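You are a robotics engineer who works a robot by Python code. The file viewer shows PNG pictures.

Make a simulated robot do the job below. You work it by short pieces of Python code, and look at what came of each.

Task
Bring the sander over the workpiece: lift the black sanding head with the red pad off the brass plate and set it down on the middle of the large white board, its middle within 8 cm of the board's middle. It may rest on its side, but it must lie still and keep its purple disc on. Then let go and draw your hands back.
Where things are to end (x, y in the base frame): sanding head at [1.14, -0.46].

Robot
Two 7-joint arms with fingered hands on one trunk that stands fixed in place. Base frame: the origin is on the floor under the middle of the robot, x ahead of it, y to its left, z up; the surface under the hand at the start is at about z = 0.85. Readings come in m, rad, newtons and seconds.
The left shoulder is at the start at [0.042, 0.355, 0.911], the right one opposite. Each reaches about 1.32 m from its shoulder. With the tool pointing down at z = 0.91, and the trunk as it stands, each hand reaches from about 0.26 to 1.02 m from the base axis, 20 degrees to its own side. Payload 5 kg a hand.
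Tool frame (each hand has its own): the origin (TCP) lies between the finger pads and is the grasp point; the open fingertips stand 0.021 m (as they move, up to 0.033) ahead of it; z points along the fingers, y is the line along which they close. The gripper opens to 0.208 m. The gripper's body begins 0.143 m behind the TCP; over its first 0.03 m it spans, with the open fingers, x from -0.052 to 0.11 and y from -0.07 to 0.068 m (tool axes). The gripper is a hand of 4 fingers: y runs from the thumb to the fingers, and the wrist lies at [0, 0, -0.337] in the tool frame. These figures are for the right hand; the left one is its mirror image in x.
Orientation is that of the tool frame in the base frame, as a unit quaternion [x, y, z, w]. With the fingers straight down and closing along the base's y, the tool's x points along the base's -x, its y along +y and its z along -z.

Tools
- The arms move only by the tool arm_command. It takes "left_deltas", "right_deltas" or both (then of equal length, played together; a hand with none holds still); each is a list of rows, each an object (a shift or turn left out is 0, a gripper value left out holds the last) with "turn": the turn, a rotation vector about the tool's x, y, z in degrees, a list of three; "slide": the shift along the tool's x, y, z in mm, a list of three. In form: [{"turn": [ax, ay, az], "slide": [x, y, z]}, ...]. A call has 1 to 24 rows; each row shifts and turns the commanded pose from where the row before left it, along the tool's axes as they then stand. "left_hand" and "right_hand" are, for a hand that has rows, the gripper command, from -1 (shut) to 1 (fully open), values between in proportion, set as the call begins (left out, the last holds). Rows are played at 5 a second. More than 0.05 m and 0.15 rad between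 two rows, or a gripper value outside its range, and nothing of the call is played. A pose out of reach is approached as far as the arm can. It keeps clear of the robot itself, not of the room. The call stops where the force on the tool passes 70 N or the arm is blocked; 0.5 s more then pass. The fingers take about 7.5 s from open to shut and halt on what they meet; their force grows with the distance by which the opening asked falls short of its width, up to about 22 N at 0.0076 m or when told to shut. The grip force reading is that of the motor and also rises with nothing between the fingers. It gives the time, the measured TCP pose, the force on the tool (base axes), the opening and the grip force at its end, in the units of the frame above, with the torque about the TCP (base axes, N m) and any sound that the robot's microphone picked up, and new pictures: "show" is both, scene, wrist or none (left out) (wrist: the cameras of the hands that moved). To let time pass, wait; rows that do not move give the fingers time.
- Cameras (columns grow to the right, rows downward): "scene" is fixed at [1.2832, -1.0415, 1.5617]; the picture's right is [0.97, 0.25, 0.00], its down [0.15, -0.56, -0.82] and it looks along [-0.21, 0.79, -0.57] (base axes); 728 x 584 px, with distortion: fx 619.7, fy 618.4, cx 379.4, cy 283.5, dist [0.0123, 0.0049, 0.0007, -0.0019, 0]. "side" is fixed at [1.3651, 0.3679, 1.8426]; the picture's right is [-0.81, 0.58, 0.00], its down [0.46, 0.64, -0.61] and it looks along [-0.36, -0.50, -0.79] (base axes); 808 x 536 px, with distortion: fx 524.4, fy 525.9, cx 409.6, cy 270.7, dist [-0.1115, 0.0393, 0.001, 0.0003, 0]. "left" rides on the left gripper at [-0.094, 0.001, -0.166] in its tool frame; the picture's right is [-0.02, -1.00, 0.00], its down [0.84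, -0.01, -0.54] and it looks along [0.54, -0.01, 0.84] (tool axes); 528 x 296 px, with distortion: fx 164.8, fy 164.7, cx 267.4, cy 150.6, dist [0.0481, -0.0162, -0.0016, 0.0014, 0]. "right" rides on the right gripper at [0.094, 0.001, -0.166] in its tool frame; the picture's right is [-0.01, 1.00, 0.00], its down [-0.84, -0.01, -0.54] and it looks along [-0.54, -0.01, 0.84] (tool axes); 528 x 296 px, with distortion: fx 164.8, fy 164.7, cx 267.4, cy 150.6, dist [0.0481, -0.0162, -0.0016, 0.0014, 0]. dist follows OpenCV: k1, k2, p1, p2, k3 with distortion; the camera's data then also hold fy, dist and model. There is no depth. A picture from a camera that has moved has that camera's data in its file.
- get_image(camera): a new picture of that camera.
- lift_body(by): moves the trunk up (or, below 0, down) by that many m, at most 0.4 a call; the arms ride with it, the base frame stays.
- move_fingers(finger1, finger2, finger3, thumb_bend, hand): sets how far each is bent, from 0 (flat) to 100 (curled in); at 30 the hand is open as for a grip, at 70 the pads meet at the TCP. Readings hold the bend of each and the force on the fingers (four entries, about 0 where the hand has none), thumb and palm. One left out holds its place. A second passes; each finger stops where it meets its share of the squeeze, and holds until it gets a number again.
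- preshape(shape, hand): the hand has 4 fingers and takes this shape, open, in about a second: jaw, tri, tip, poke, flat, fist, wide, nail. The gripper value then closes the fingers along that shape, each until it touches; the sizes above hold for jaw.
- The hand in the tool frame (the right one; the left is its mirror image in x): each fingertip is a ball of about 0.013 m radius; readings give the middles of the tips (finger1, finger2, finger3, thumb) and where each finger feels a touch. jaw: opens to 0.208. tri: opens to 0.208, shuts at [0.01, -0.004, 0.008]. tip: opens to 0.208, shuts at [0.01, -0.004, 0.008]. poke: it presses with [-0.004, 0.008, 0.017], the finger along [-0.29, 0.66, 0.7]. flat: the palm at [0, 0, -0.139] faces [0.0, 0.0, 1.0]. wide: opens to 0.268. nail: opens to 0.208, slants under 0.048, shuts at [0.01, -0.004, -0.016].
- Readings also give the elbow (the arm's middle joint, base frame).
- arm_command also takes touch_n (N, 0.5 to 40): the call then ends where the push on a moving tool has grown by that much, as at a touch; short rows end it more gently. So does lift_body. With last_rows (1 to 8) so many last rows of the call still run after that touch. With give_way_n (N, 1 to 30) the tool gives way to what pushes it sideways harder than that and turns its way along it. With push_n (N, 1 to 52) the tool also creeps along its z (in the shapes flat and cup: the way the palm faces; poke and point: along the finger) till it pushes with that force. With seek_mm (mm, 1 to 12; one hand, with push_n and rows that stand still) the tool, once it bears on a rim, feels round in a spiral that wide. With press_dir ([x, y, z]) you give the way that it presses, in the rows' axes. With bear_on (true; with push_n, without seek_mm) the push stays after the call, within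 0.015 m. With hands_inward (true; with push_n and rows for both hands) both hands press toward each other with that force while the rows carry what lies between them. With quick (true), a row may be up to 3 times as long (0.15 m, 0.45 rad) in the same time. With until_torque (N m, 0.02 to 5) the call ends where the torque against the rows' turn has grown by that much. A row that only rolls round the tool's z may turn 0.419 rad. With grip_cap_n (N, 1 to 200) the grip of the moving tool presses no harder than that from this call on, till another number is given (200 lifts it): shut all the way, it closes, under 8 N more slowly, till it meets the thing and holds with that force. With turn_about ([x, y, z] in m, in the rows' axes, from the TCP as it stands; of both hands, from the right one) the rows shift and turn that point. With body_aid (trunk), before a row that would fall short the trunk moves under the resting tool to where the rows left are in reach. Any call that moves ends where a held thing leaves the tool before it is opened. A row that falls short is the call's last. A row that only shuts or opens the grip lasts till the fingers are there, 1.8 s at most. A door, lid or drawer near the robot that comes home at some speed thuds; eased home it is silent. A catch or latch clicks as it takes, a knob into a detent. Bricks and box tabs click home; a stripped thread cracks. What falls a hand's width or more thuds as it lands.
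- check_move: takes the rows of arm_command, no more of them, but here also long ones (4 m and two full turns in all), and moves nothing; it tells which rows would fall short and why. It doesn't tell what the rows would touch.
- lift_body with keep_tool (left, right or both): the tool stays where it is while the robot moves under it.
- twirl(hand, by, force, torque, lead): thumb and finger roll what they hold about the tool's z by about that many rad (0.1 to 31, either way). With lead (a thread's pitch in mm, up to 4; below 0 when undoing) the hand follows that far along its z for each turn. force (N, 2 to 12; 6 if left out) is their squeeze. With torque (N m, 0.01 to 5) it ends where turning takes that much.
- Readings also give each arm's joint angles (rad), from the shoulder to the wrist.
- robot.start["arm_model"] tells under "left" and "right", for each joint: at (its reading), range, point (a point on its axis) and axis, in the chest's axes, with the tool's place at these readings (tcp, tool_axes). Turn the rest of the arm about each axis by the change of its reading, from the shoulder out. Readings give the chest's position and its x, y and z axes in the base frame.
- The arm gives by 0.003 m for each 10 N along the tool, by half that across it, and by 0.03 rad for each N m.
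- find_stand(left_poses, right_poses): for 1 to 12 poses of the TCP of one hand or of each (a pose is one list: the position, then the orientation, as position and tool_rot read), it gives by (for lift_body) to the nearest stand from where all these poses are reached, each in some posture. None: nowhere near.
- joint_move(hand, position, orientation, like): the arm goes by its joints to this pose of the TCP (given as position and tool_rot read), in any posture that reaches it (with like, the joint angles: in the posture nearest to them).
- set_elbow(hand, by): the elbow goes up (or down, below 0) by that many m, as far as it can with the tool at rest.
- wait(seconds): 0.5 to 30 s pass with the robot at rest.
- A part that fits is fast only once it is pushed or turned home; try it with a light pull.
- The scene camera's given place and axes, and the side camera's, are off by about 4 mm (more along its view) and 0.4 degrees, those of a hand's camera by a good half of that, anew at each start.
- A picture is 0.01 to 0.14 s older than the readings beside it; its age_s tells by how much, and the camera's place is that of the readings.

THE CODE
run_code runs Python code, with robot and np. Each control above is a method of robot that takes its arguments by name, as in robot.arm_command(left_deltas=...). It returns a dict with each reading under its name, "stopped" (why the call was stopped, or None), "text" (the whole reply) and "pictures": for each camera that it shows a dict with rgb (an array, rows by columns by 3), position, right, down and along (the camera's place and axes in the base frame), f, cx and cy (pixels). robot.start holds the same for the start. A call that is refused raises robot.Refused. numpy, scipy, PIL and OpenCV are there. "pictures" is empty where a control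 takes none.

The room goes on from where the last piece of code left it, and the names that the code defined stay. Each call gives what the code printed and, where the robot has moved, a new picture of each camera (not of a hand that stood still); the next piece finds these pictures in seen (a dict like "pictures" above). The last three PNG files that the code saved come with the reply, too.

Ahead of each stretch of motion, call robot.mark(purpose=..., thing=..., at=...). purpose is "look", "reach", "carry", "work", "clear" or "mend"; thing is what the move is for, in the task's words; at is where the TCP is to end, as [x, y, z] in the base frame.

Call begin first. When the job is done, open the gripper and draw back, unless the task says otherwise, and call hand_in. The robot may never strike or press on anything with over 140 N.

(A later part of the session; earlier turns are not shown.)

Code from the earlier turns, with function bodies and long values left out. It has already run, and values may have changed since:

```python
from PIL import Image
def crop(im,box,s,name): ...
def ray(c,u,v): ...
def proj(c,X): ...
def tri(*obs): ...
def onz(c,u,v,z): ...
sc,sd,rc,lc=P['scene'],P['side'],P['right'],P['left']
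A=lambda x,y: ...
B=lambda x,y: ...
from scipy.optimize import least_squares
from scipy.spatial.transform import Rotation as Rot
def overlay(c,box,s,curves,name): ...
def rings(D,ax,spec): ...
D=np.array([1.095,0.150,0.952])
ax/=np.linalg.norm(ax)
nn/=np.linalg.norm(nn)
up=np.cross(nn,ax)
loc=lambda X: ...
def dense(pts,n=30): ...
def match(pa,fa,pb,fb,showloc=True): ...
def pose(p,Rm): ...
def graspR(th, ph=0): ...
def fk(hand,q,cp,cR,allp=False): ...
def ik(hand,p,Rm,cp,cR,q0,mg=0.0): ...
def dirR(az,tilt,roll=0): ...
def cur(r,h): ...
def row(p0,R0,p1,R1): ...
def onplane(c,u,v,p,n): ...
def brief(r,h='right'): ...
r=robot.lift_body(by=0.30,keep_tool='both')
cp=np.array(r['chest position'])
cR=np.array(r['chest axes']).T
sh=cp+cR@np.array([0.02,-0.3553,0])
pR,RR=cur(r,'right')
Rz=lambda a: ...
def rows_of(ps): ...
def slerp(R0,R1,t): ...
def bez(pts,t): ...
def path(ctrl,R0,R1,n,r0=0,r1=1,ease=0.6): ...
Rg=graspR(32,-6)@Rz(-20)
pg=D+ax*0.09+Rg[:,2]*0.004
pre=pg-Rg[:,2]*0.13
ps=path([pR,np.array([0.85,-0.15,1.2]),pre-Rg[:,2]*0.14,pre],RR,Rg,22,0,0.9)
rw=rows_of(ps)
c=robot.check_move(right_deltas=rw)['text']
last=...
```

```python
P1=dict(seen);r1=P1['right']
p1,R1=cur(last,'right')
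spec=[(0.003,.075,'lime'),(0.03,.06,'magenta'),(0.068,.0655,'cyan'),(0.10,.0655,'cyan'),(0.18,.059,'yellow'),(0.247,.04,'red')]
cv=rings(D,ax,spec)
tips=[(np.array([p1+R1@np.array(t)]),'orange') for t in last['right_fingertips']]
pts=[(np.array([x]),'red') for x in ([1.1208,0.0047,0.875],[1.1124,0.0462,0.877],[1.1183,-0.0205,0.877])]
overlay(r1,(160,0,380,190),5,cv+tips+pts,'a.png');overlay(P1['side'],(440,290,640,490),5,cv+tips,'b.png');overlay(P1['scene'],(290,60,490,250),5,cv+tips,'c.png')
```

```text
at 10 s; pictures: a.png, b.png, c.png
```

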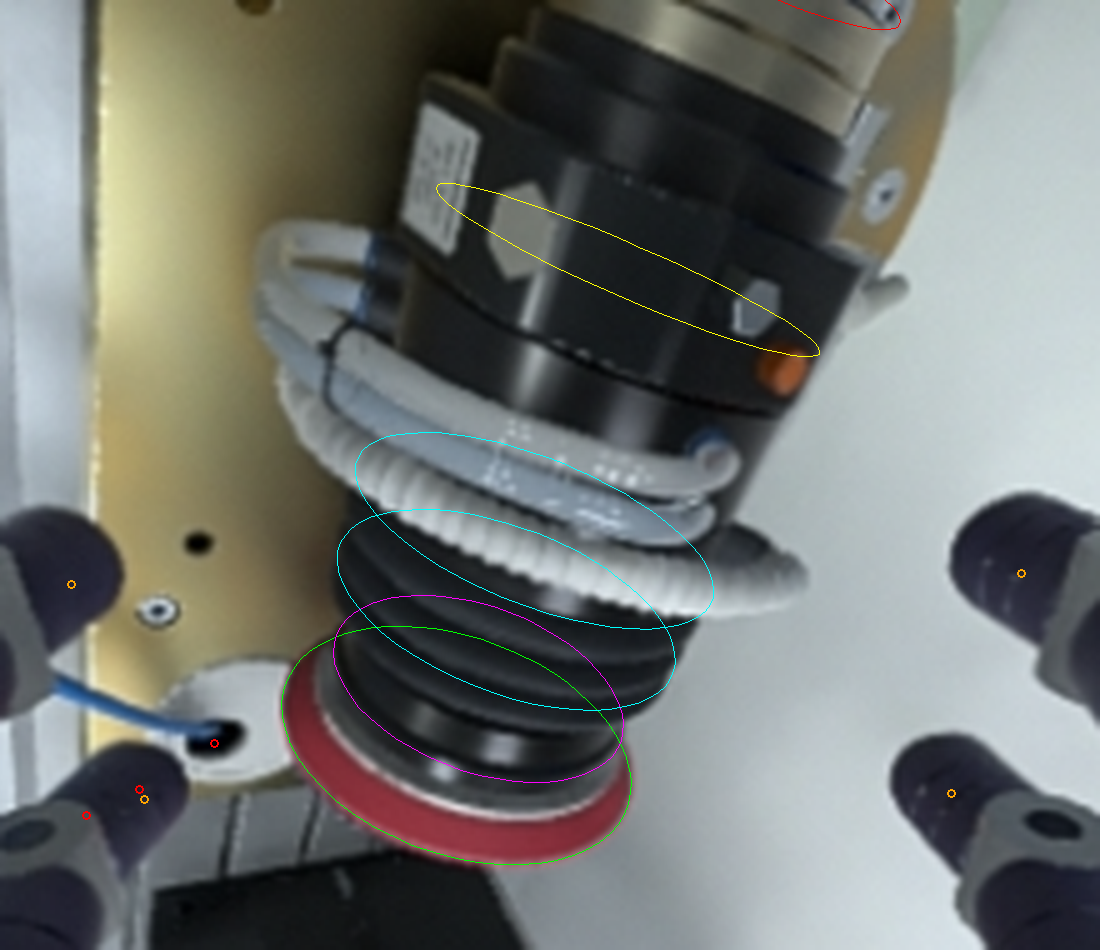

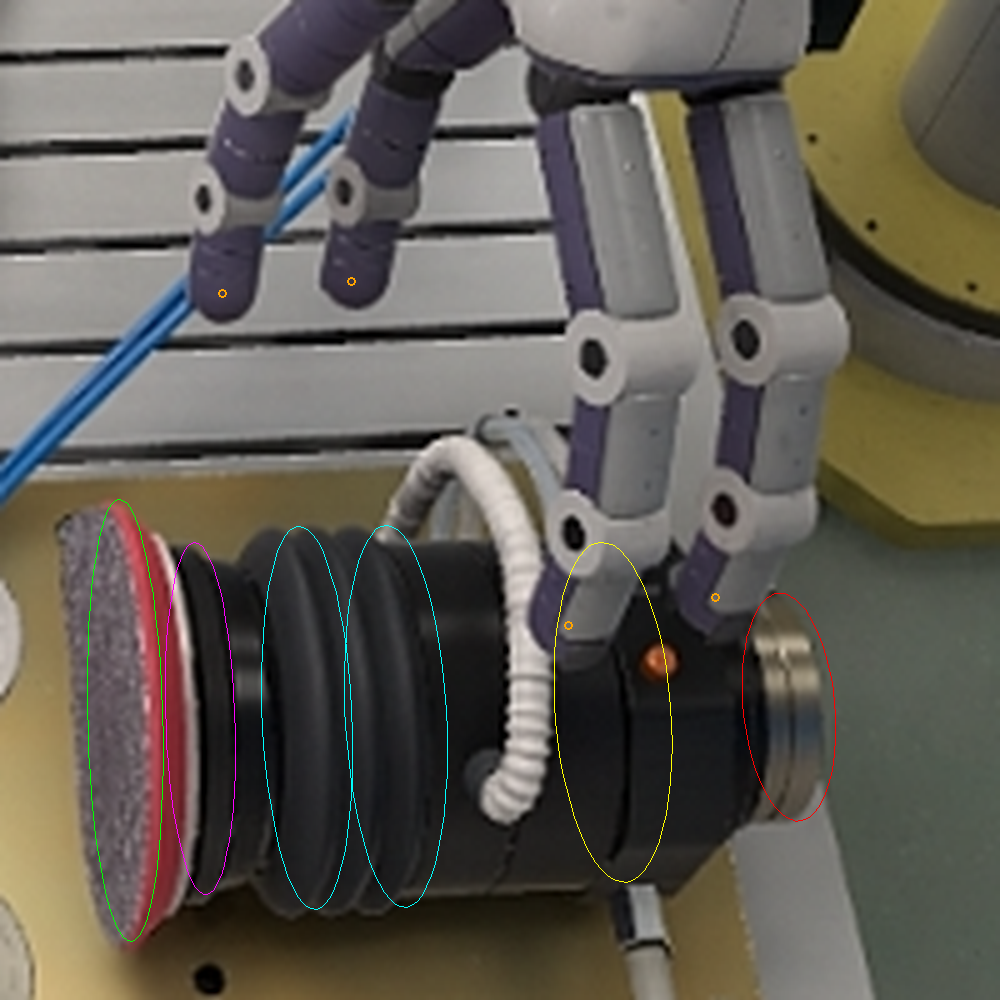

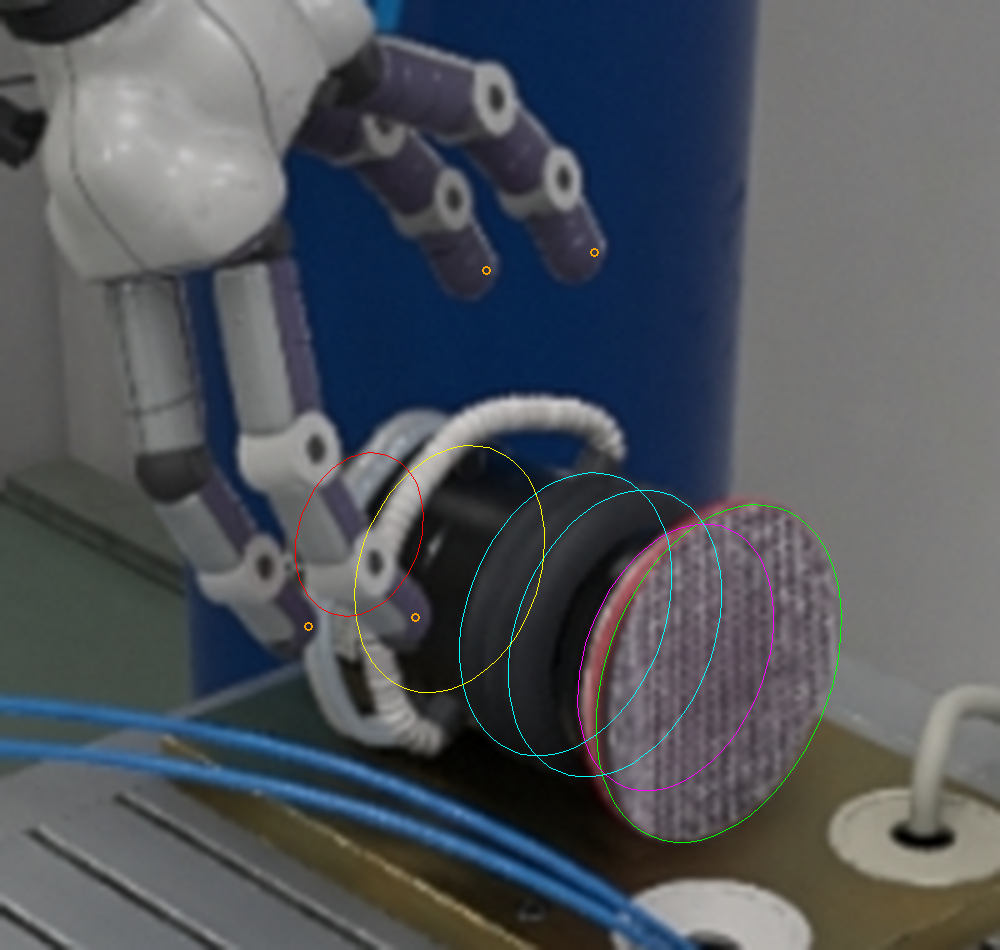

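```python
sc2=dict(sc);sc2['cx']=sc['cx']-3.0;sc2['cy']=sc['cy']+0.4
A=lambda x,y:(sc2,310+x/5-.4,110+y/5-.4)
H=lambda x,y:(r1,160+x/5-.4,y/5-.4)
R0c=lambda x,y:(rc,400+x/6-.42,60+y/6-.42)
for n,o in dict(grommet=(A(607,702),B(170,322),H(215,738)),screw=(A(608,762),B(99,262)),screw2=(A(430,660),H(158,610)),corner=(A(592,790),B(72,213)),corner3=(A(62,487),B(850,188)),
   orange=(B(864,370),H(785,375)),hexplug=(B(886,296),H(757,308)),tie=(A(188,312),B(730,148),H(328,350)),bend=(A(513,190),B(722,503),H(790,578)),base=(A(495,222),B(705,468),H(740,545)),disc=(A(622,420),B(366,430)),
   lowbend=(A(322,488),R0c(522,432),H(295,375)),lowfit=(A(345,460),R0c(560,457))).items():
    X,e=tri(*o);print(n,X,loc(X),e)
# ring fit on silhouette tangents: distance from ray to the axis = radius
sil=[(H(333,585),'b'),(H(680,670),'b'),(B(515,250),'b'),(B(590,250),'b'),(B(535,600),'b'),(B(612,598),'b'),(A(510,226),'b'),(A(440,520),'b'),
     (H(398,330),'c'),(H(765,450),'c'),(B(690,265),'c'),(B(700,580),'c'),(B(790,577),'c'),(A(430,207),'c'),
     (B(965,306),'f'),(B(975,514),'f'),(H(540,10),'f'),(H(850,125),'f'),(B(378,228),'p'),(B(388,630),'p')]
def res(x):
    Dn=D+nn*x[0]+up*x[1];a=ax+nn*x[2]+up*x[3];rad=dict(zip('bcfp',x[4:]));o_=[]
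    for ob,k in sil:
        o,d=ray(*ob);c=np.cross(d,a);o_.append(abs((o-Dn)@c)/np.linalg.norm(c)-rad[k])
    return o_
f=least_squares(res,[0,0,0,0,.066,.06,.04,.075]);print(f.x.round(4),np.round(f.fun,4))
print('white')
match([(790,578),(720,592),(640,585),(550,560),(450,515),(370,470),(310,420),(295,375)],H,[(513,190),(480,165),(420,158),(360,185),(310,240),(280,310),(275,380),(295,455),(322,488)],A)
match([(722,503),(745,460),(748,400),(742,300),(720,220),(680,180),(645,210),(622,255)],B,[(790,578),(720,592),(640,585),(550,560),(450,515),(370,470),(310,420),(295,375)],H)
```

```text
grommet [1.1144 0.0475 0.8766] [-0.068 -0.074 -0.08 ] [0.0024, 0.0016, 0.0027]
screw [1.1241 0.0057 0.877 ] [-0.099 -0.103 -0.082] [0.0002, 0.0002]
screw2 [1.0344 0.0659 0.8755] [ 0.008 -0.104 -0.076] [0.0014, 0.0014]
corner [ 1.1215 -0.0195  0.8793] [-0.112 -0.126 -0.081] [0.0005, 0.0005]
corner3 [0.8315 0.1761 0.8764] [ 0.238 -0.126 -0.059] [0.0015, 0.0015]
orange [0.9498 0.2573 1.0033] [0.176 0.008 0.064] [0.0001, 0.0001]
hexplug [0.9242 0.2426 1.0089] [ 0.189 -0.019  0.07 ] [0.0005, 0.0005]
tie [0.9088 0.1537 0.9808] [ 0.154 -0.101  0.04 ] [0.005, 0.0051, 0.0002]
bend [1.0268 0.264  1.007 ] [0.116 0.056 0.063] [0.0017, 0.0031, 0.002]
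base [1.0185 0.2517 0.9948] [0.117 0.041 0.051] [0.0027, 0.0047, 0.0049]
disc [1.0996 0.1527 0.9558] [-0.003  0.005  0.004] [0.0009, 0.0009]
lowbend [0.9624 0.1517 0.9012] [ 0.114 -0.073 -0.043] [0.0046, 0.0033, 0.006]
lowfit [0.9735 0.1592 0.9153] [ 0.108 -0.06  -0.029] [0.0016, 0.0016]
[ 0.0031  0.0016 -0.0178 -0.0157  0.0663  0.0609  0.0412  0.0754] [ 0.0006 -0.0006  0.0001 -0.0004 -0.0002  0.0001  0.0005 -0.0001  0.0003
 -0.0026 -0.0016  0.0001  0.0003  0.0035 -0.0005 -0.0007  0.0009  0.0003
  0.0001 -0.0001]
white
(790, 578) [([0.118, 0.056, 0.064], np.float64(0.0003)), ([0.129, 0.029, 0.082], np.float64(0.0))]
(720, 592) [([0.128, -0.004, 0.088], np.float64(0.0001))]
(640, 585) [([0.127, -0.03, 0.085], np.float64(0.0))]
(550, 560) [([0.127, -0.052, 0.074], np.float64(0.0002))]
(450, 515) [([0.126, -0.07, 0.054], np.float64(0.0002))]
(370, 470) [([0.124, -0.081, 0.029], np.float64(0.0001))]
(310, 420) [([0.118, -0.082, -0.012], np.float64(0.0)), ([0.109, -0.074, -0.035], np.float64(0.0004)), ([0.109, -0.074, -0.036], np.float64(0.0004)), ([0.109, -0.073, -0.036], np.float64(0.0004))]
(295, 375) [([0.123, -0.08, -0.025], np.float64(0.0037)), ([0.123, -0.08, -0.026], np.float64(0.0037))]
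(722, 503) [([0.114, 0.055, 0.059], np.float64(0.0))]
(745, 460) [([0.122, 0.043, 0.07], np.float64(0.0))]
(748, 400) [([0.124, 0.024, 0.078], np.float64(0.0001))]
(742, 300) [([0.126, -0.012, 0.085], np.float64(0.0001))]
(720, 220) [([0.127, -0.048, 0.076], np.float64(0.0001))]
(680, 180) [([0.127, -0.084, 0.038], np.float64(0.0001)), ([0.127, -0.084, 0.037], np.float64(0.0001)), ([0.136, -0.096, 0.012], np.float64(0.0))]
(645, 210) [([0.123, -0.088, 0.001], np.float64(0.0005))]
(622, 255) [([0.113, -0.073, -0.009], np.float64(0.0)), ([0.113, -0.073, -0.01], np.float64(0.0)), ([0.118, -0.08, -0.025], np.float64(0.0))]
at 10 s; pictures: none, as the robot has not moved
```

```python
D2=D+nn*0.003+up*0.0015; ax2=ax-0.015*nn-0.013*up;ax2/=np.linalg.norm(ax2)
nn2=np.cross(ax2,[0,0,1]);nn2/=np.linalg.norm(nn2);up2=np.cross(nn2,ax2)
prof=[(-0.002,.004,.075),(.004,.012,.071),(.012,.019,.065),(.019,.036,.060),(.036,.049,.055),(.049,.106,.066),(.106,.172,.060),(.172,.205,.068)]
def sd_head(X):
    s=(X-D2)@ax2;rr=np.linalg.norm(X-D2-ax2*s)
    return min(np.hypot(max(a-s,0,s-b),max(rr-r_,0)) for a,b,r_ in prof)
def desc(X):
    v=X-D2;return f"s={v@ax2:.3f} r={np.hypot(v@nn2,v@up2):.3f} ang={np.degrees(np.arctan2(v@up2,abs(v@nn2))):.0f} clr_plate={X[2]-.013-.877:.4f}"
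def analyse(p,Rm,gap=0.012):
    for n,x,sg in (('f1',.029,1),('f2',-.029,1),('f3',-.029,-1),('th',.029,-1)):
        y=.117
        while sd_head(p+Rm@[x,sg*y,.008])>.013:y-=.0005
        print('  ',n,f'y={y:.4f} bend={30+(.117-y)/.0026:.1f}',desc(p+Rm@[x,sg*y,.008]),'| open',desc(p+Rm@[x,sg*(y+gap),.008]))
for th,ph,psi,s0,dp in ((32,-6,20,.087,.002),(31,-6,20,.087,.003),(31,-7,18,.086,.003),(32,-3,20,.087,.002),(30,-9,20,.087,.004)):
    Rg=graspR(th,ph)@Rz(-psi);p=D2+ax2*s0+Rg[:,2]*dp
    print(th,ph,psi,np.linalg.norm(p-Rg[:,2]*.337-sh).round(4),robot.check_move(right_deltas=[row(p1,R1,p,Rg)])['text'][:40]);analyse(p,Rg)
```

```text
32 -6 20 0.9656 every row is in reach
right fingertips a
   f1 y=0.0850 bend=42.3 s=0.141 r=0.073 ang=19 clr_plate=0.0760 | open s=0.144 r=0.084 ang=21 clr_plate=0.0814
   f2 y=0.0725 bend=47.1 s=0.082 r=0.079 ang=25 clr_plate=0.0896 | open s=0.086 r=0.090 ang=25 clr_plate=0.0949
   f3 y=0.0865 bend=41.7 s=0.031 r=0.073 ang=-35 clr_plate=0.0192 | open s=0.027 r=0.084 ang=-35 clr_plate=0.0139
   th y=0.0725 bend=47.1 s=0.090 r=0.079 ang=-39 clr_plate=0.0063 | open s=0.086 r=0.090 ang=-38 clr_plate=0.0010
31 -6 20 0.9704 every row is in reach
right fingertips a
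   f1 y=0.0850 bend=42.3 s=0.141 r=0.073 ang=18 clr_plate=0.0740 | open s=0.144 r=0.084 ang=19 clr_plate=0.0792
   f2 y=0.0725 bend=47.1 s=0.082 r=0.079 ang=23 clr_plate=0.0875 | open s=0.086 r=0.090 ang=24 clr_plate=0.0926
   f3 y=0.0865 bend=41.7 s=0.031 r=0.073 ang=-35 clr_plate=0.0194 | open s=0.027 r=0.084 ang=-34 clr_plate=0.0142
   th y=0.0725 bend=47.1 s=0.090 r=0.079 ang=-39 clr_plate=0.0065 | open s=0.086 r=0.090 ang=-38 clr_plate=0.0014
31 -7 18 0.9684 every row is in reach
right fingertips a
   f1 y=0.0825 bend=43.3 s=0.136 r=0.073 ang=17 clr_plate=0.0736 | open s=0.139 r=0.084 ang=19 clr_plate=0.0789
   f2 y=0.0730 bend=46.9 s=0.078 r=0.079 ang=23 clr_plate=0.0883 | open s=0.082 r=0.090 ang=24 clr_plate=0.0935
   f3 y=0.0845 bend=42.5 s=0.033 r=0.073 ang=-35 clr_plate=0.0198 | open s=0.029 r=0.084 ang=-34 clr_plate=0.0145
   th y=0.0725 bend=47.1 s=0.091 r=0.079 ang=-39 clr_plate=0.0062 | open s=0.088 r=0.090 ang=-38 clr_plate=0.0010
32 -3 20 0.9735 every row is in reach
right fingertips a
   f1 y=0.0855 bend=42.1 s=0.142 r=0.073 ang=22 clr_plate=0.0787 | open s=0.145 r=0.084 ang=23 clr_plate=0.0842
   f2 y=0.0725 bend=47.1 s=0.083 r=0.079 ang=25 clr_plate=0.0894 | open s=0.086 r=0.090 ang=26 clr_plate=0.0949
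   f3 y=0.0865 bend=41.7 s=0.031 r=0.073 ang=-38 clr_plate=0.0166 | open s=0.027 r=0.084 ang=-37 clr_plate=0.0111
   th y=0.0725 bend=47.1 s=0.090 r=0.079 ang=-39 clr_plate=0.0063 | open s=0.087 r=0.090 ang=-38 clr_plate=0.0009
30 -9 20 0.9682 every row is in reach
right fingertips a
   f1 y=0.0840 bend=42.7 s=0.139 r=0.073 ang=14 clr_plate=0.0692 | open s=0.143 r=0.084 ang=15 clr_plate=0.0740
   f2 y=0.0725 bend=47.1 s=0.081 r=0.079 ang=22 clr_plate=0.0856 | open s=0.085 r=0.090 ang=22 clr_plate=0.0904
   f3 y=0.0865 bend=41.7 s=0.030 r=0.073 ang=-32 clr_plate=0.0222 | open s=0.027 r=0.084 ang=-32 clr_plate=0.0174
   th y=0.0725 bend=47.1 s=0.089 r=0.079 ang=-39 clr_plate=0.0068 | open s=0.085 r=0.090 ang=-37 clr_plate=0.0020
at 10 s; pictures: scene, side
```

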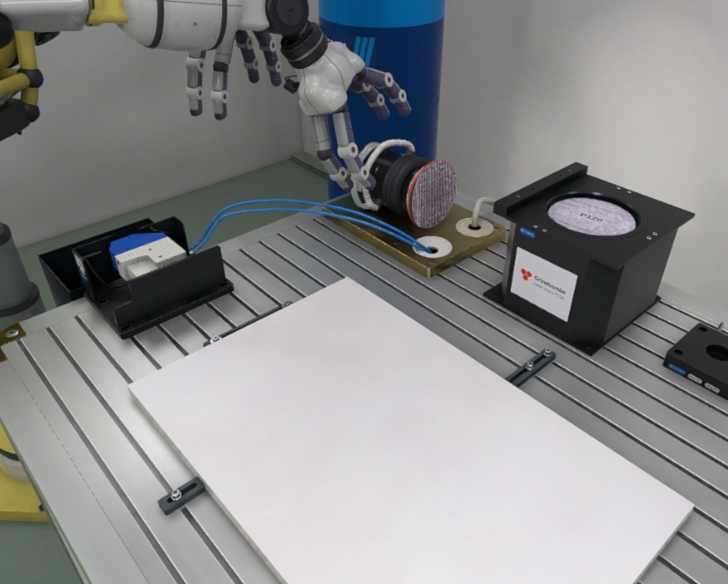

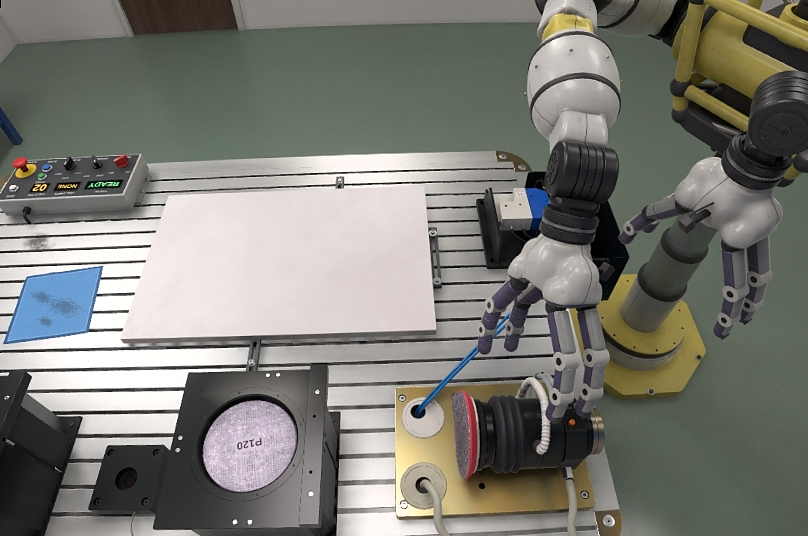

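```python
Rg=graspR(31,-6)@Rz(-20);pg=D2+ax2*0.087+Rg[:,2]*0.003
robot.mark(purpose='reach',thing='sanding head',at=pg.round(3).tolist())
last=robot.move_fingers(finger2=41,thumb_bend=43,hand='right');brief(last)
ft=np.array(last['right_fingertips'])
if abs(ft[3,1])>0.079 and abs(ft[1,1])>0.08:
    p1,R1=cur(last,'right')
    mid=pg-Rg[:,2]*0.055
    last=robot.arm_command(right_deltas=rows_of(path([p1,mid],R1,Rg,6,ease=0.3)));brief(last)
```

```text
stopped None t 11.1
  position [0.9671, 0.1598, 1.0509]
  tool_rot [0.119, 0.95, 0.209, 0.2]
  force [-0.2, 0.1, 0.6]
  wrist_torque [0.03, 0.05, -0.04]
  grip_width 0.1694
  finger_force 0.1
  bend [35.0, 41.0, 35.0, 41.0]
  finger forces [0.0, 0.1, 0.1, 0.0, 0.0, 0.0]
  fingertips [[0.029, 0.103, 0.0075], [-0.0294, 0.0883, 0.0085], [-0.0277, -0.1031, 0.0074], [0.0288, -0.0824, 0.0077]]
  joint angles [1.965, -0.056, -2.086, 0.969, -1.073, 0.824, 2.747]
  elbow [0.4964, -0.2951, 1.3924]
stopped None t 12.9
  position [1.0001, 0.1805, 0.9894]
  tool_rot [0.123, 0.952, 0.2, 0.197]
  force [-0.3, 0.7, 1.1]
  wrist_torque [0.0, -0.02, 0.02]
  grip_width 0.1682
  finger_force 0.0
  bend [35.0, 41.0, 35.0, 41.0]
  finger forces [0.0, 0.0, 0.1, 0.1, 0.1, 0.1]
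  fingertips [[0.029, 0.103, 0.0075], [-0.0294, 0.0883, 0.0085], [-0.0277, -0.1031, 0.0074], [0.0289, -0.0809, 0.0081]]
  joint angles [1.838, -0.161, -2.086, 0.747, -1.07, 0.848, 2.66]
  elbow [0.5044, -0.2405, 1.3275]
at 13 s; pictures: scene, right, side
```

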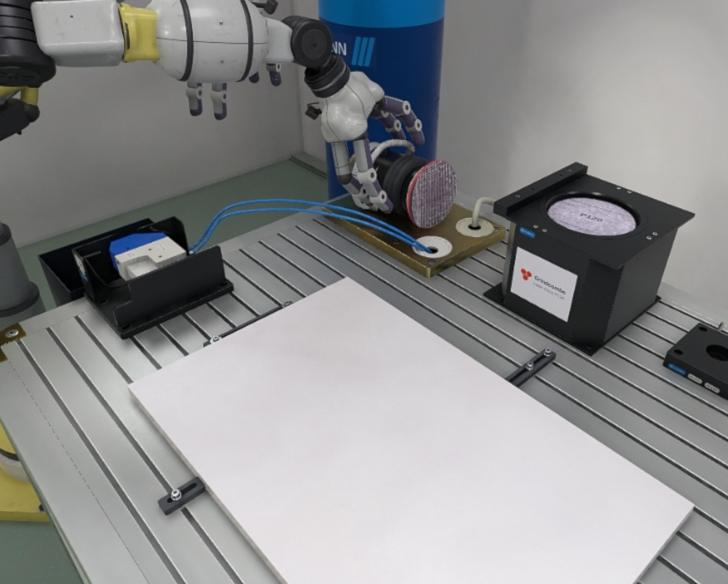

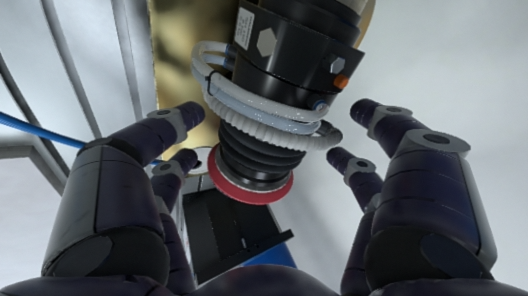

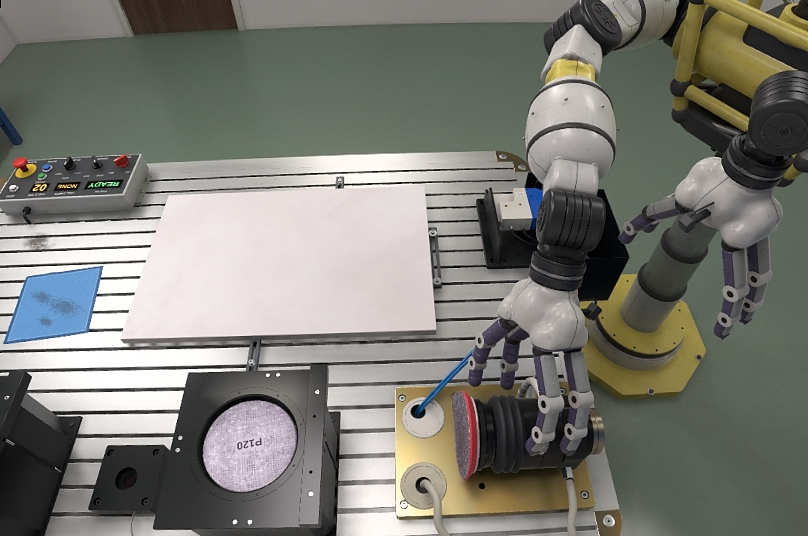

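```python
p1,R1=cur(last,'right');print(p1-mid)
last=robot.arm_command(right_deltas=rows_of(path([mid,pg],Rg,Rg,11,ease=0.3)),touch_n=5);brief(last);print(pg)
p1,R1=cur(last,'right')
for t in last['right_fingertips']: print(desc(p1+R1@np.array(t)))
def zoom(b1=(290,80,490,270),b2=(430,320,630,520)):
    crop(robot.get_image(camera='scene')['pictures']['scene']['rgb'],b1,1000/(b1[2]-b1[0]),'a.png');crop(robot.get_image(camera='side')['pictures']['side']['rgb'],b2,1000/(b2[2]-b2[0]),'b.png');crop(robot.get_image(camera='right')['pictures']['right']['rgb'],(60,0,470,296),2.6,'c.png')
zoom()
```

```text
[-0.00197482 -0.00223946 -0.00073244]
stopped None t 15.8
  position [1.0249, 0.1977, 0.9435]
  tool_rot [0.124, 0.952, 0.2, 0.197]
  force [0.8, -0.5, 0.2]
  wrist_torque [0.08, 0.15, 0.08]
  grip_width 0.1679
  finger_force 0.1
  bend [35.0, 41.0, 35.0, 41.0]
  finger forces [0.1, 0.1, 0.0, 0.0, 0.0, 0.1]
  fingertips [[0.029, 0.103, 0.0075], [-0.0294, 0.0883, 0.0085], [-0.0277, -0.1031, 0.0074], [0.0292, -0.0794, 0.007]]
  joint angles [1.714, -0.265, -2.066, 0.499, -1.058, 0.881, 2.536]
  elbow [0.4991, -0.1909, 1.2632]
[1.02532115 0.20102747 0.94376265]
s=0.145 r=0.087 ang=21 clr_plate=0.0820
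s=0.085 r=0.091 ang=24 clr_plate=0.0938
s=0.026 r=0.092 ang=-33 clr_plate=0.0120
s=0.087 r=0.088 ang=-37 clr_plate=0.0040
at 16 s; pictures: scene, right, side, a.png, b.png, c.png
```

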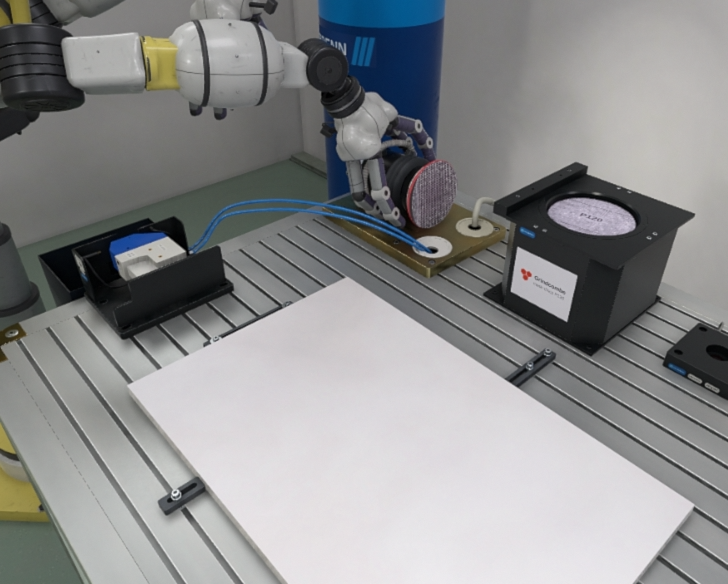

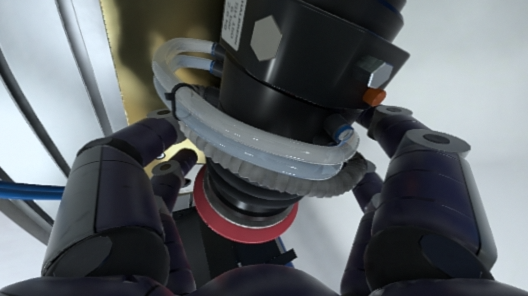

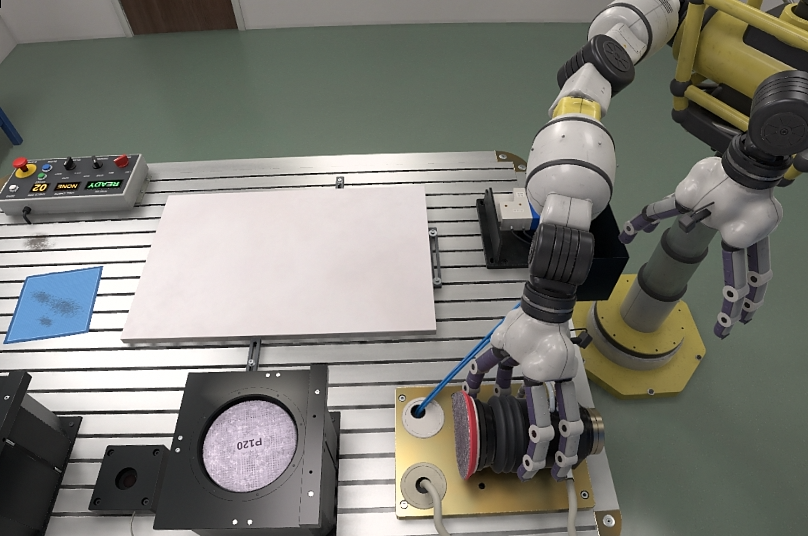

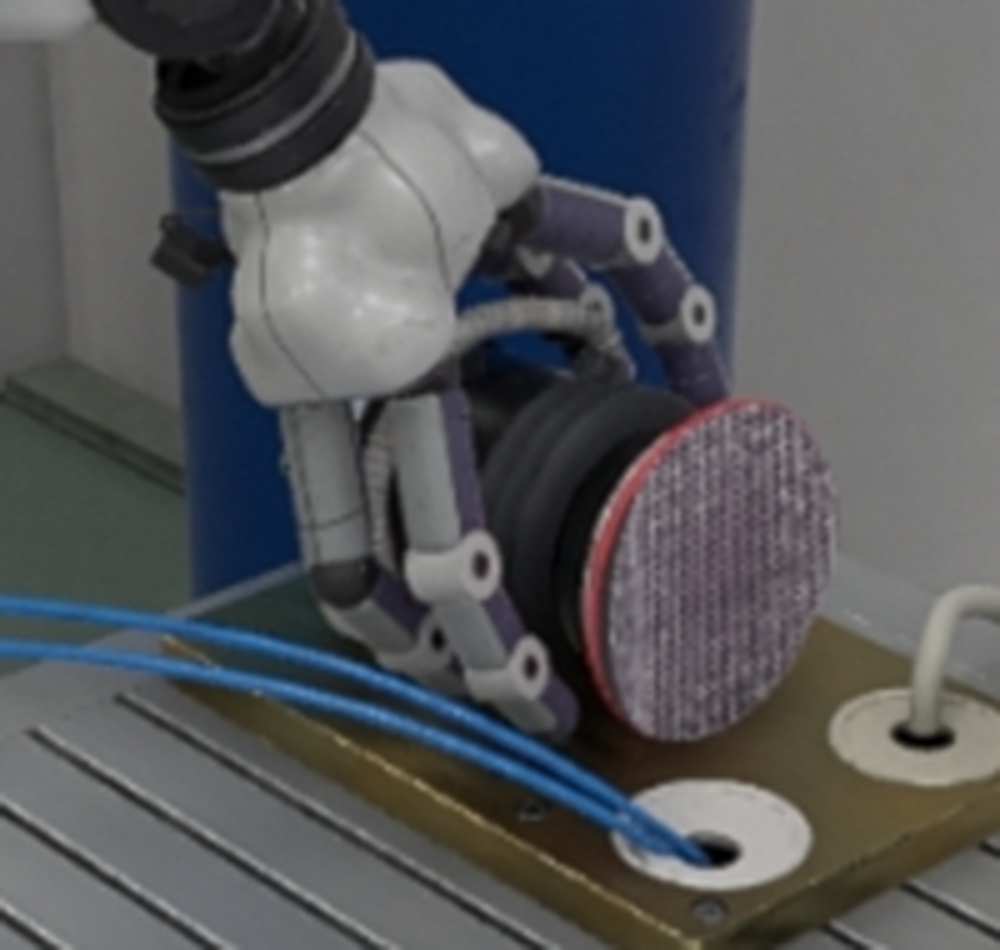

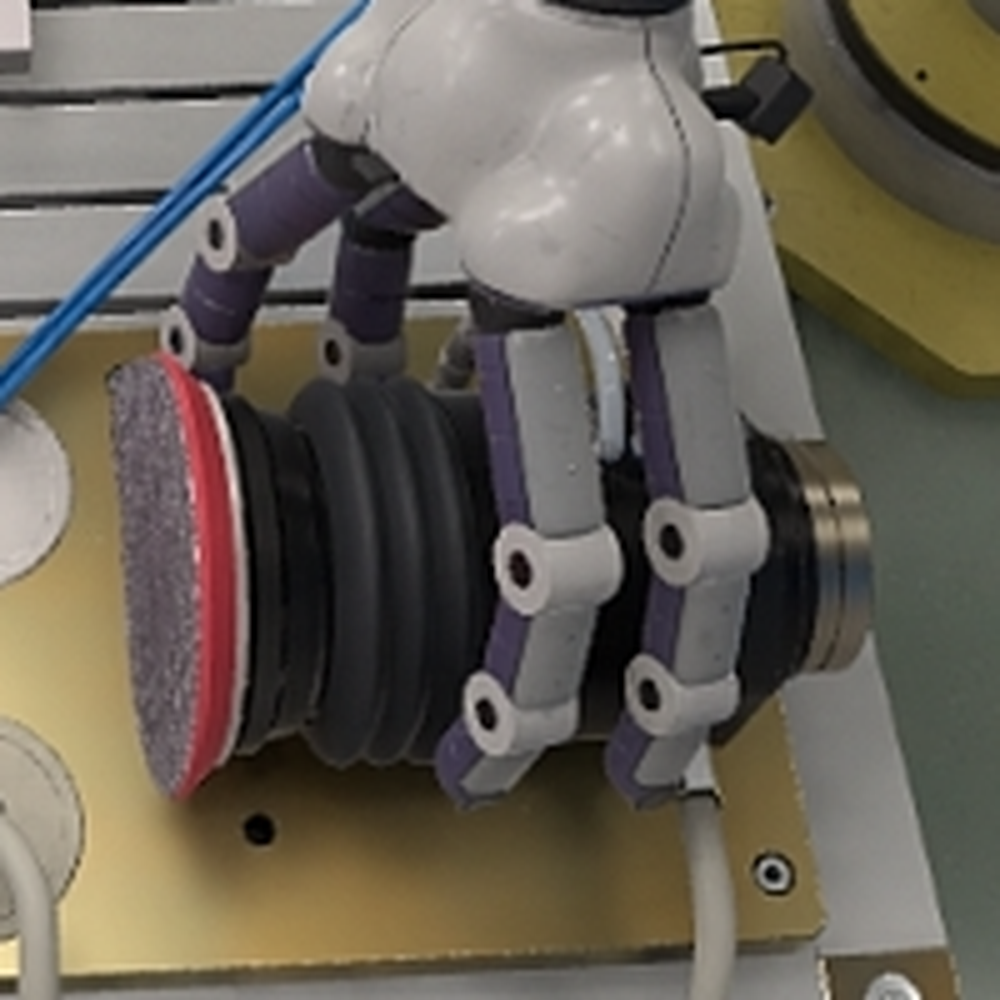

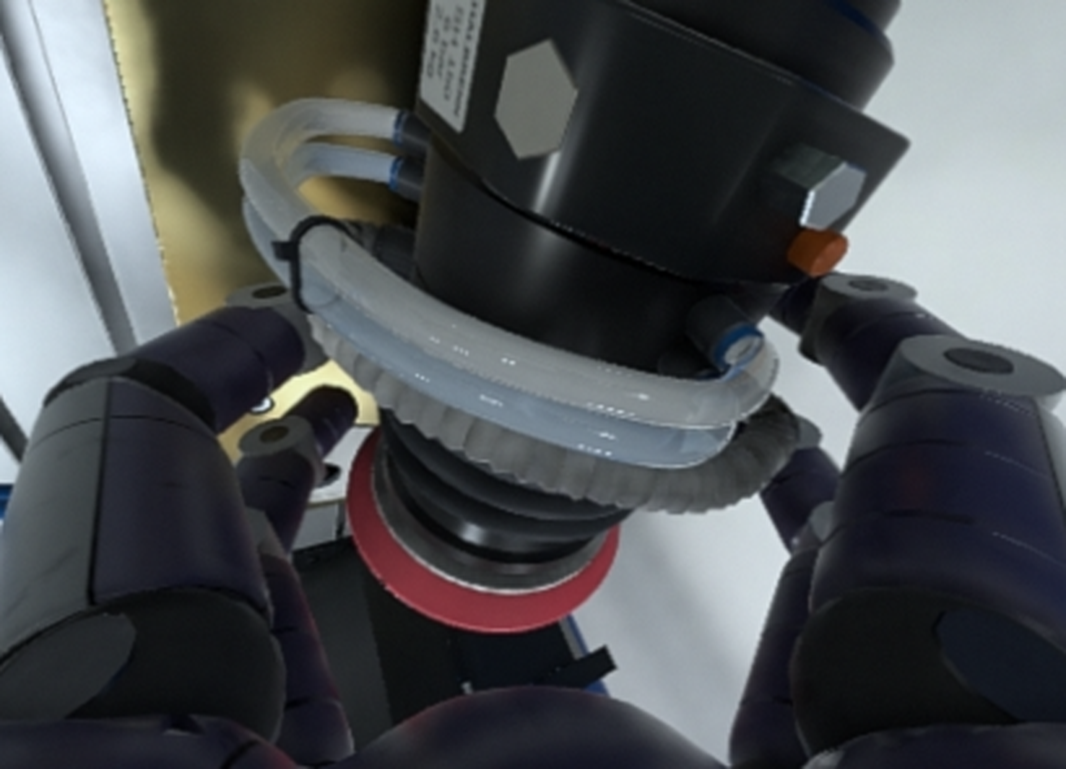

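```python
Image.fromarray(seen['right']['rgb']).crop((210,0,260,60)).resize((800,960),Image.BICUBIC).rotate(100,expand=True).save('lab.png')
pg2=pg+ax2*0.005+Rg[:,2]*0.002
last=robot.arm_command(right_deltas=rows_of(path([pg,pg2],Rg,Rg,2,ease=0)),touch_n=4);print(last['stopped'],last['right_force'],last['right_finger forces'])
last=robot.move_fingers(finger1=70,finger2=70,finger3=70,thumb_bend=70,hand='right');print(last['text'][last['text'].find('right_position'):])
p1,R1=cur(last,'right')
for t in last['right_fingertips']: print(desc(p1+R1@np.array(t)))
zoom()
```

```text
None [-0.1, 0.5, 0.4] [0.0, 0.0, 0.0, 0.0, 0.1, 0.1]
right_position: [1.021, 0.1999, 0.9413]
right_tool_rot: [0.125, 0.952, 0.196, 0.198]
right_force: [0.7, -3.2, 0.7]
right_mean force: [0.59, -2.29, -0.07]
right_wrist_torque: [-0.17, 0.06, 0.03]
right_grip_width: 0.1389
right_finger_force: 12.0
right_shape: fingers
right_bend: [41.0, 46.0, 44.0, 52.0]
right_finger forces: [7.4, 2.3, 5.6, 0.0, 7.9, 0.0]
right_fingertips: [[0.0289, 0.0888, 0.0104], [-0.0291, 0.0759, 0.0112], [-0.029, -0.0797, 0.0126], [0.0287, -0.0658, 0.0103]]
right_touch: [[0.032, 0.079, 0.0067], [-0.0266, 0.0651, 0.0095], [-0.0331, -0.0706, 0.0125], [0.0326, -0.0578, 0.0047]]
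right_joint angles: [1.723, -0.262, -2.073, 0.522, -1.065, 0.878, 2.555]
right_elbow: [0.5024, -0.1887, 1.268]
trunk travel left (down, up): [-0.591, 0.03]
chest position: [0.0004, -0.0005, 1.2133]
chest axes: [[1.0, -0.0001, -0.0004], [0.0001, 1.0, 0.0001], [0.0004, -0.0001, 1.0]]
s=0.144 r=0.074 ang=15 clr_plate=0.0706
s=0.085 r=0.079 ang=20 clr_plate=0.0835
s=0.036 r=0.071 ang=-39 clr_plate=0.0165
s=0.095 r=0.077 ang=-41 clr_plate=0.0054
at 18 s; pictures: scene, right, side, a.png, b.png, c.png
```

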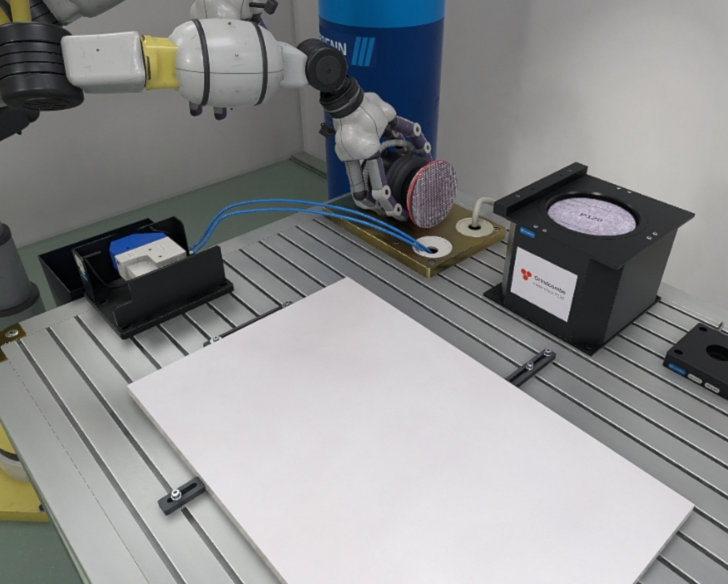

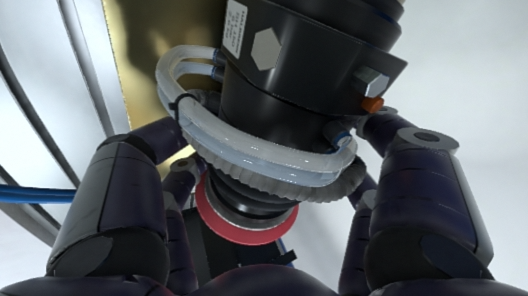

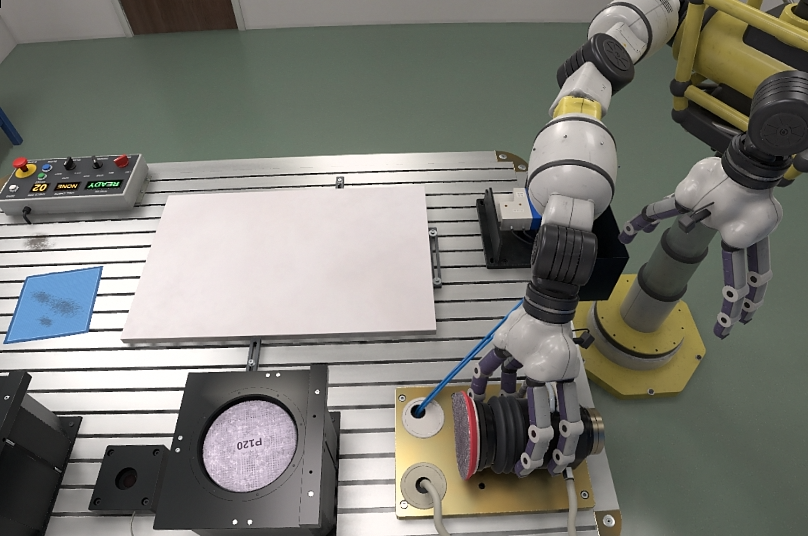

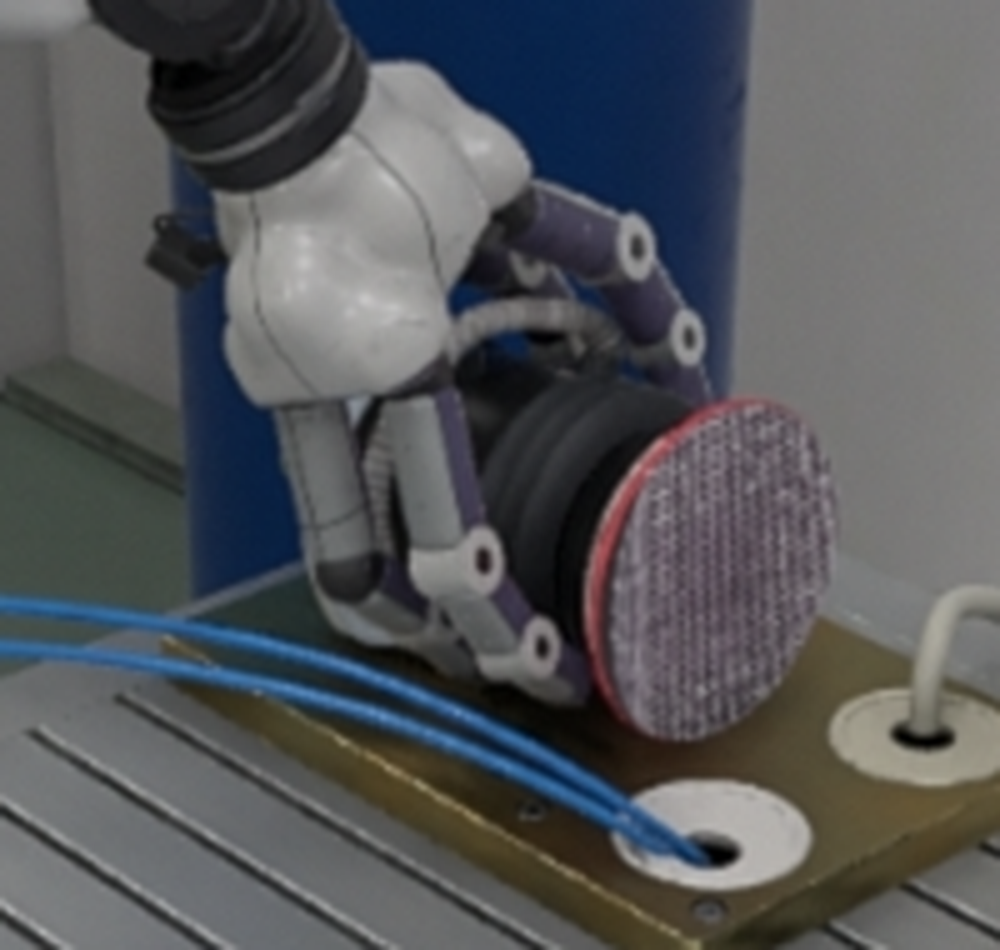

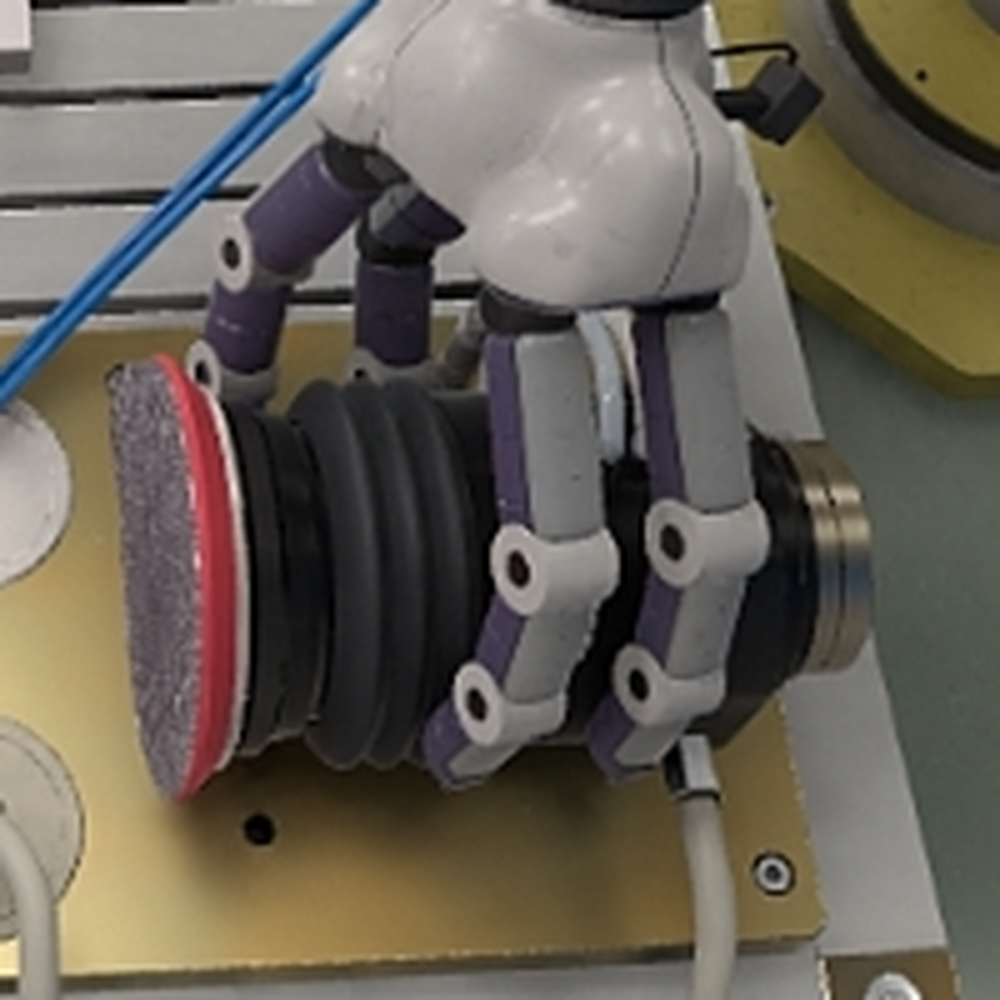

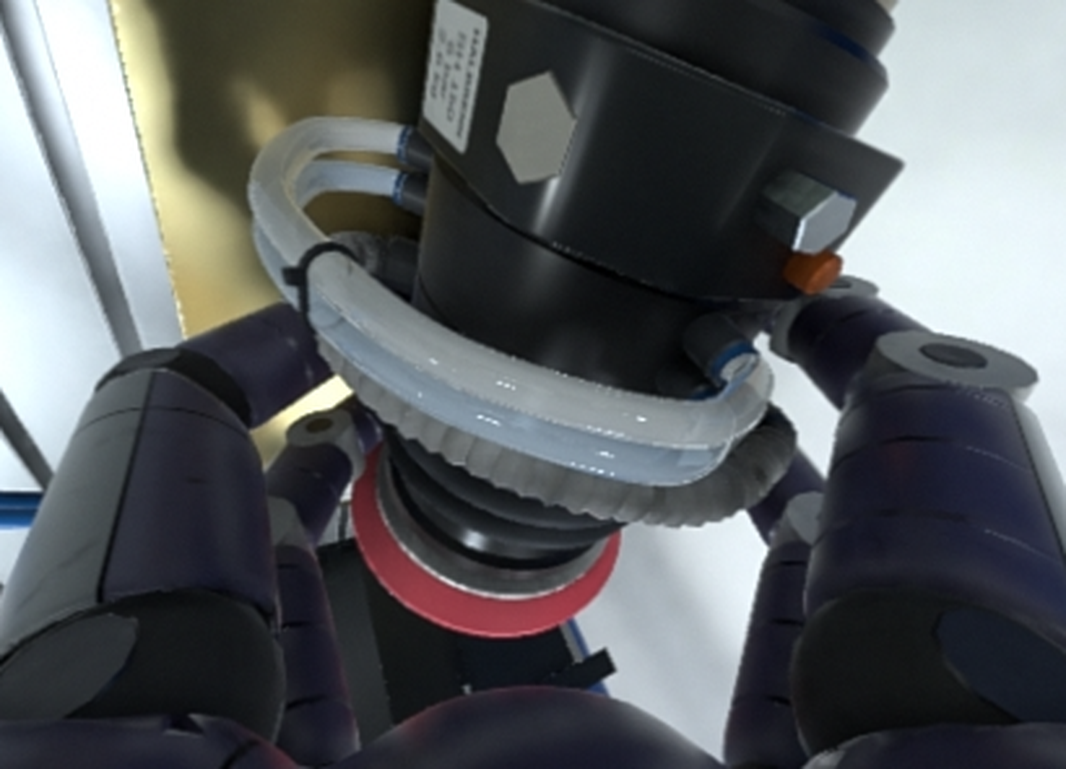

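```python
last=robot.wait(seconds=1.5);brief(last);print(last.get('right_touch'))
```

```text
stopped None t 19.5
  position [1.0211, 0.2, 0.9412]
  tool_rot [0.125, 0.952, 0.197, 0.197]
  force [1.7, -4.1, 0.4]
  wrist_torque [-0.14, 0.05, 0.05]
  grip_width 0.1389
  finger_force 11.4
  bend [41.0, 46.0, 44.0, 52.0]
  finger forces [7.5, 2.5, 5.5, 0.0, 8.0, 0.0]
  fingertips [[0.0289, 0.0888, 0.0104], [-0.0291, 0.0748, 0.0114], [-0.029, -0.0797, 0.0126], [0.0287, -0.0658, 0.0103]]
  joint angles [1.721, -0.262, -2.073, 0.52, -1.065, 0.878, 2.553]
  elbow [0.5024, -0.1887, 1.268]
[[0.032, 0.0788, 0.0071], [-0.0263, 0.0653, 0.0095], [-0.0332, -0.0696, 0.0124], [0.0328, -0.0578, 0.0046]]
at 20 s; pictures: scene, side
```

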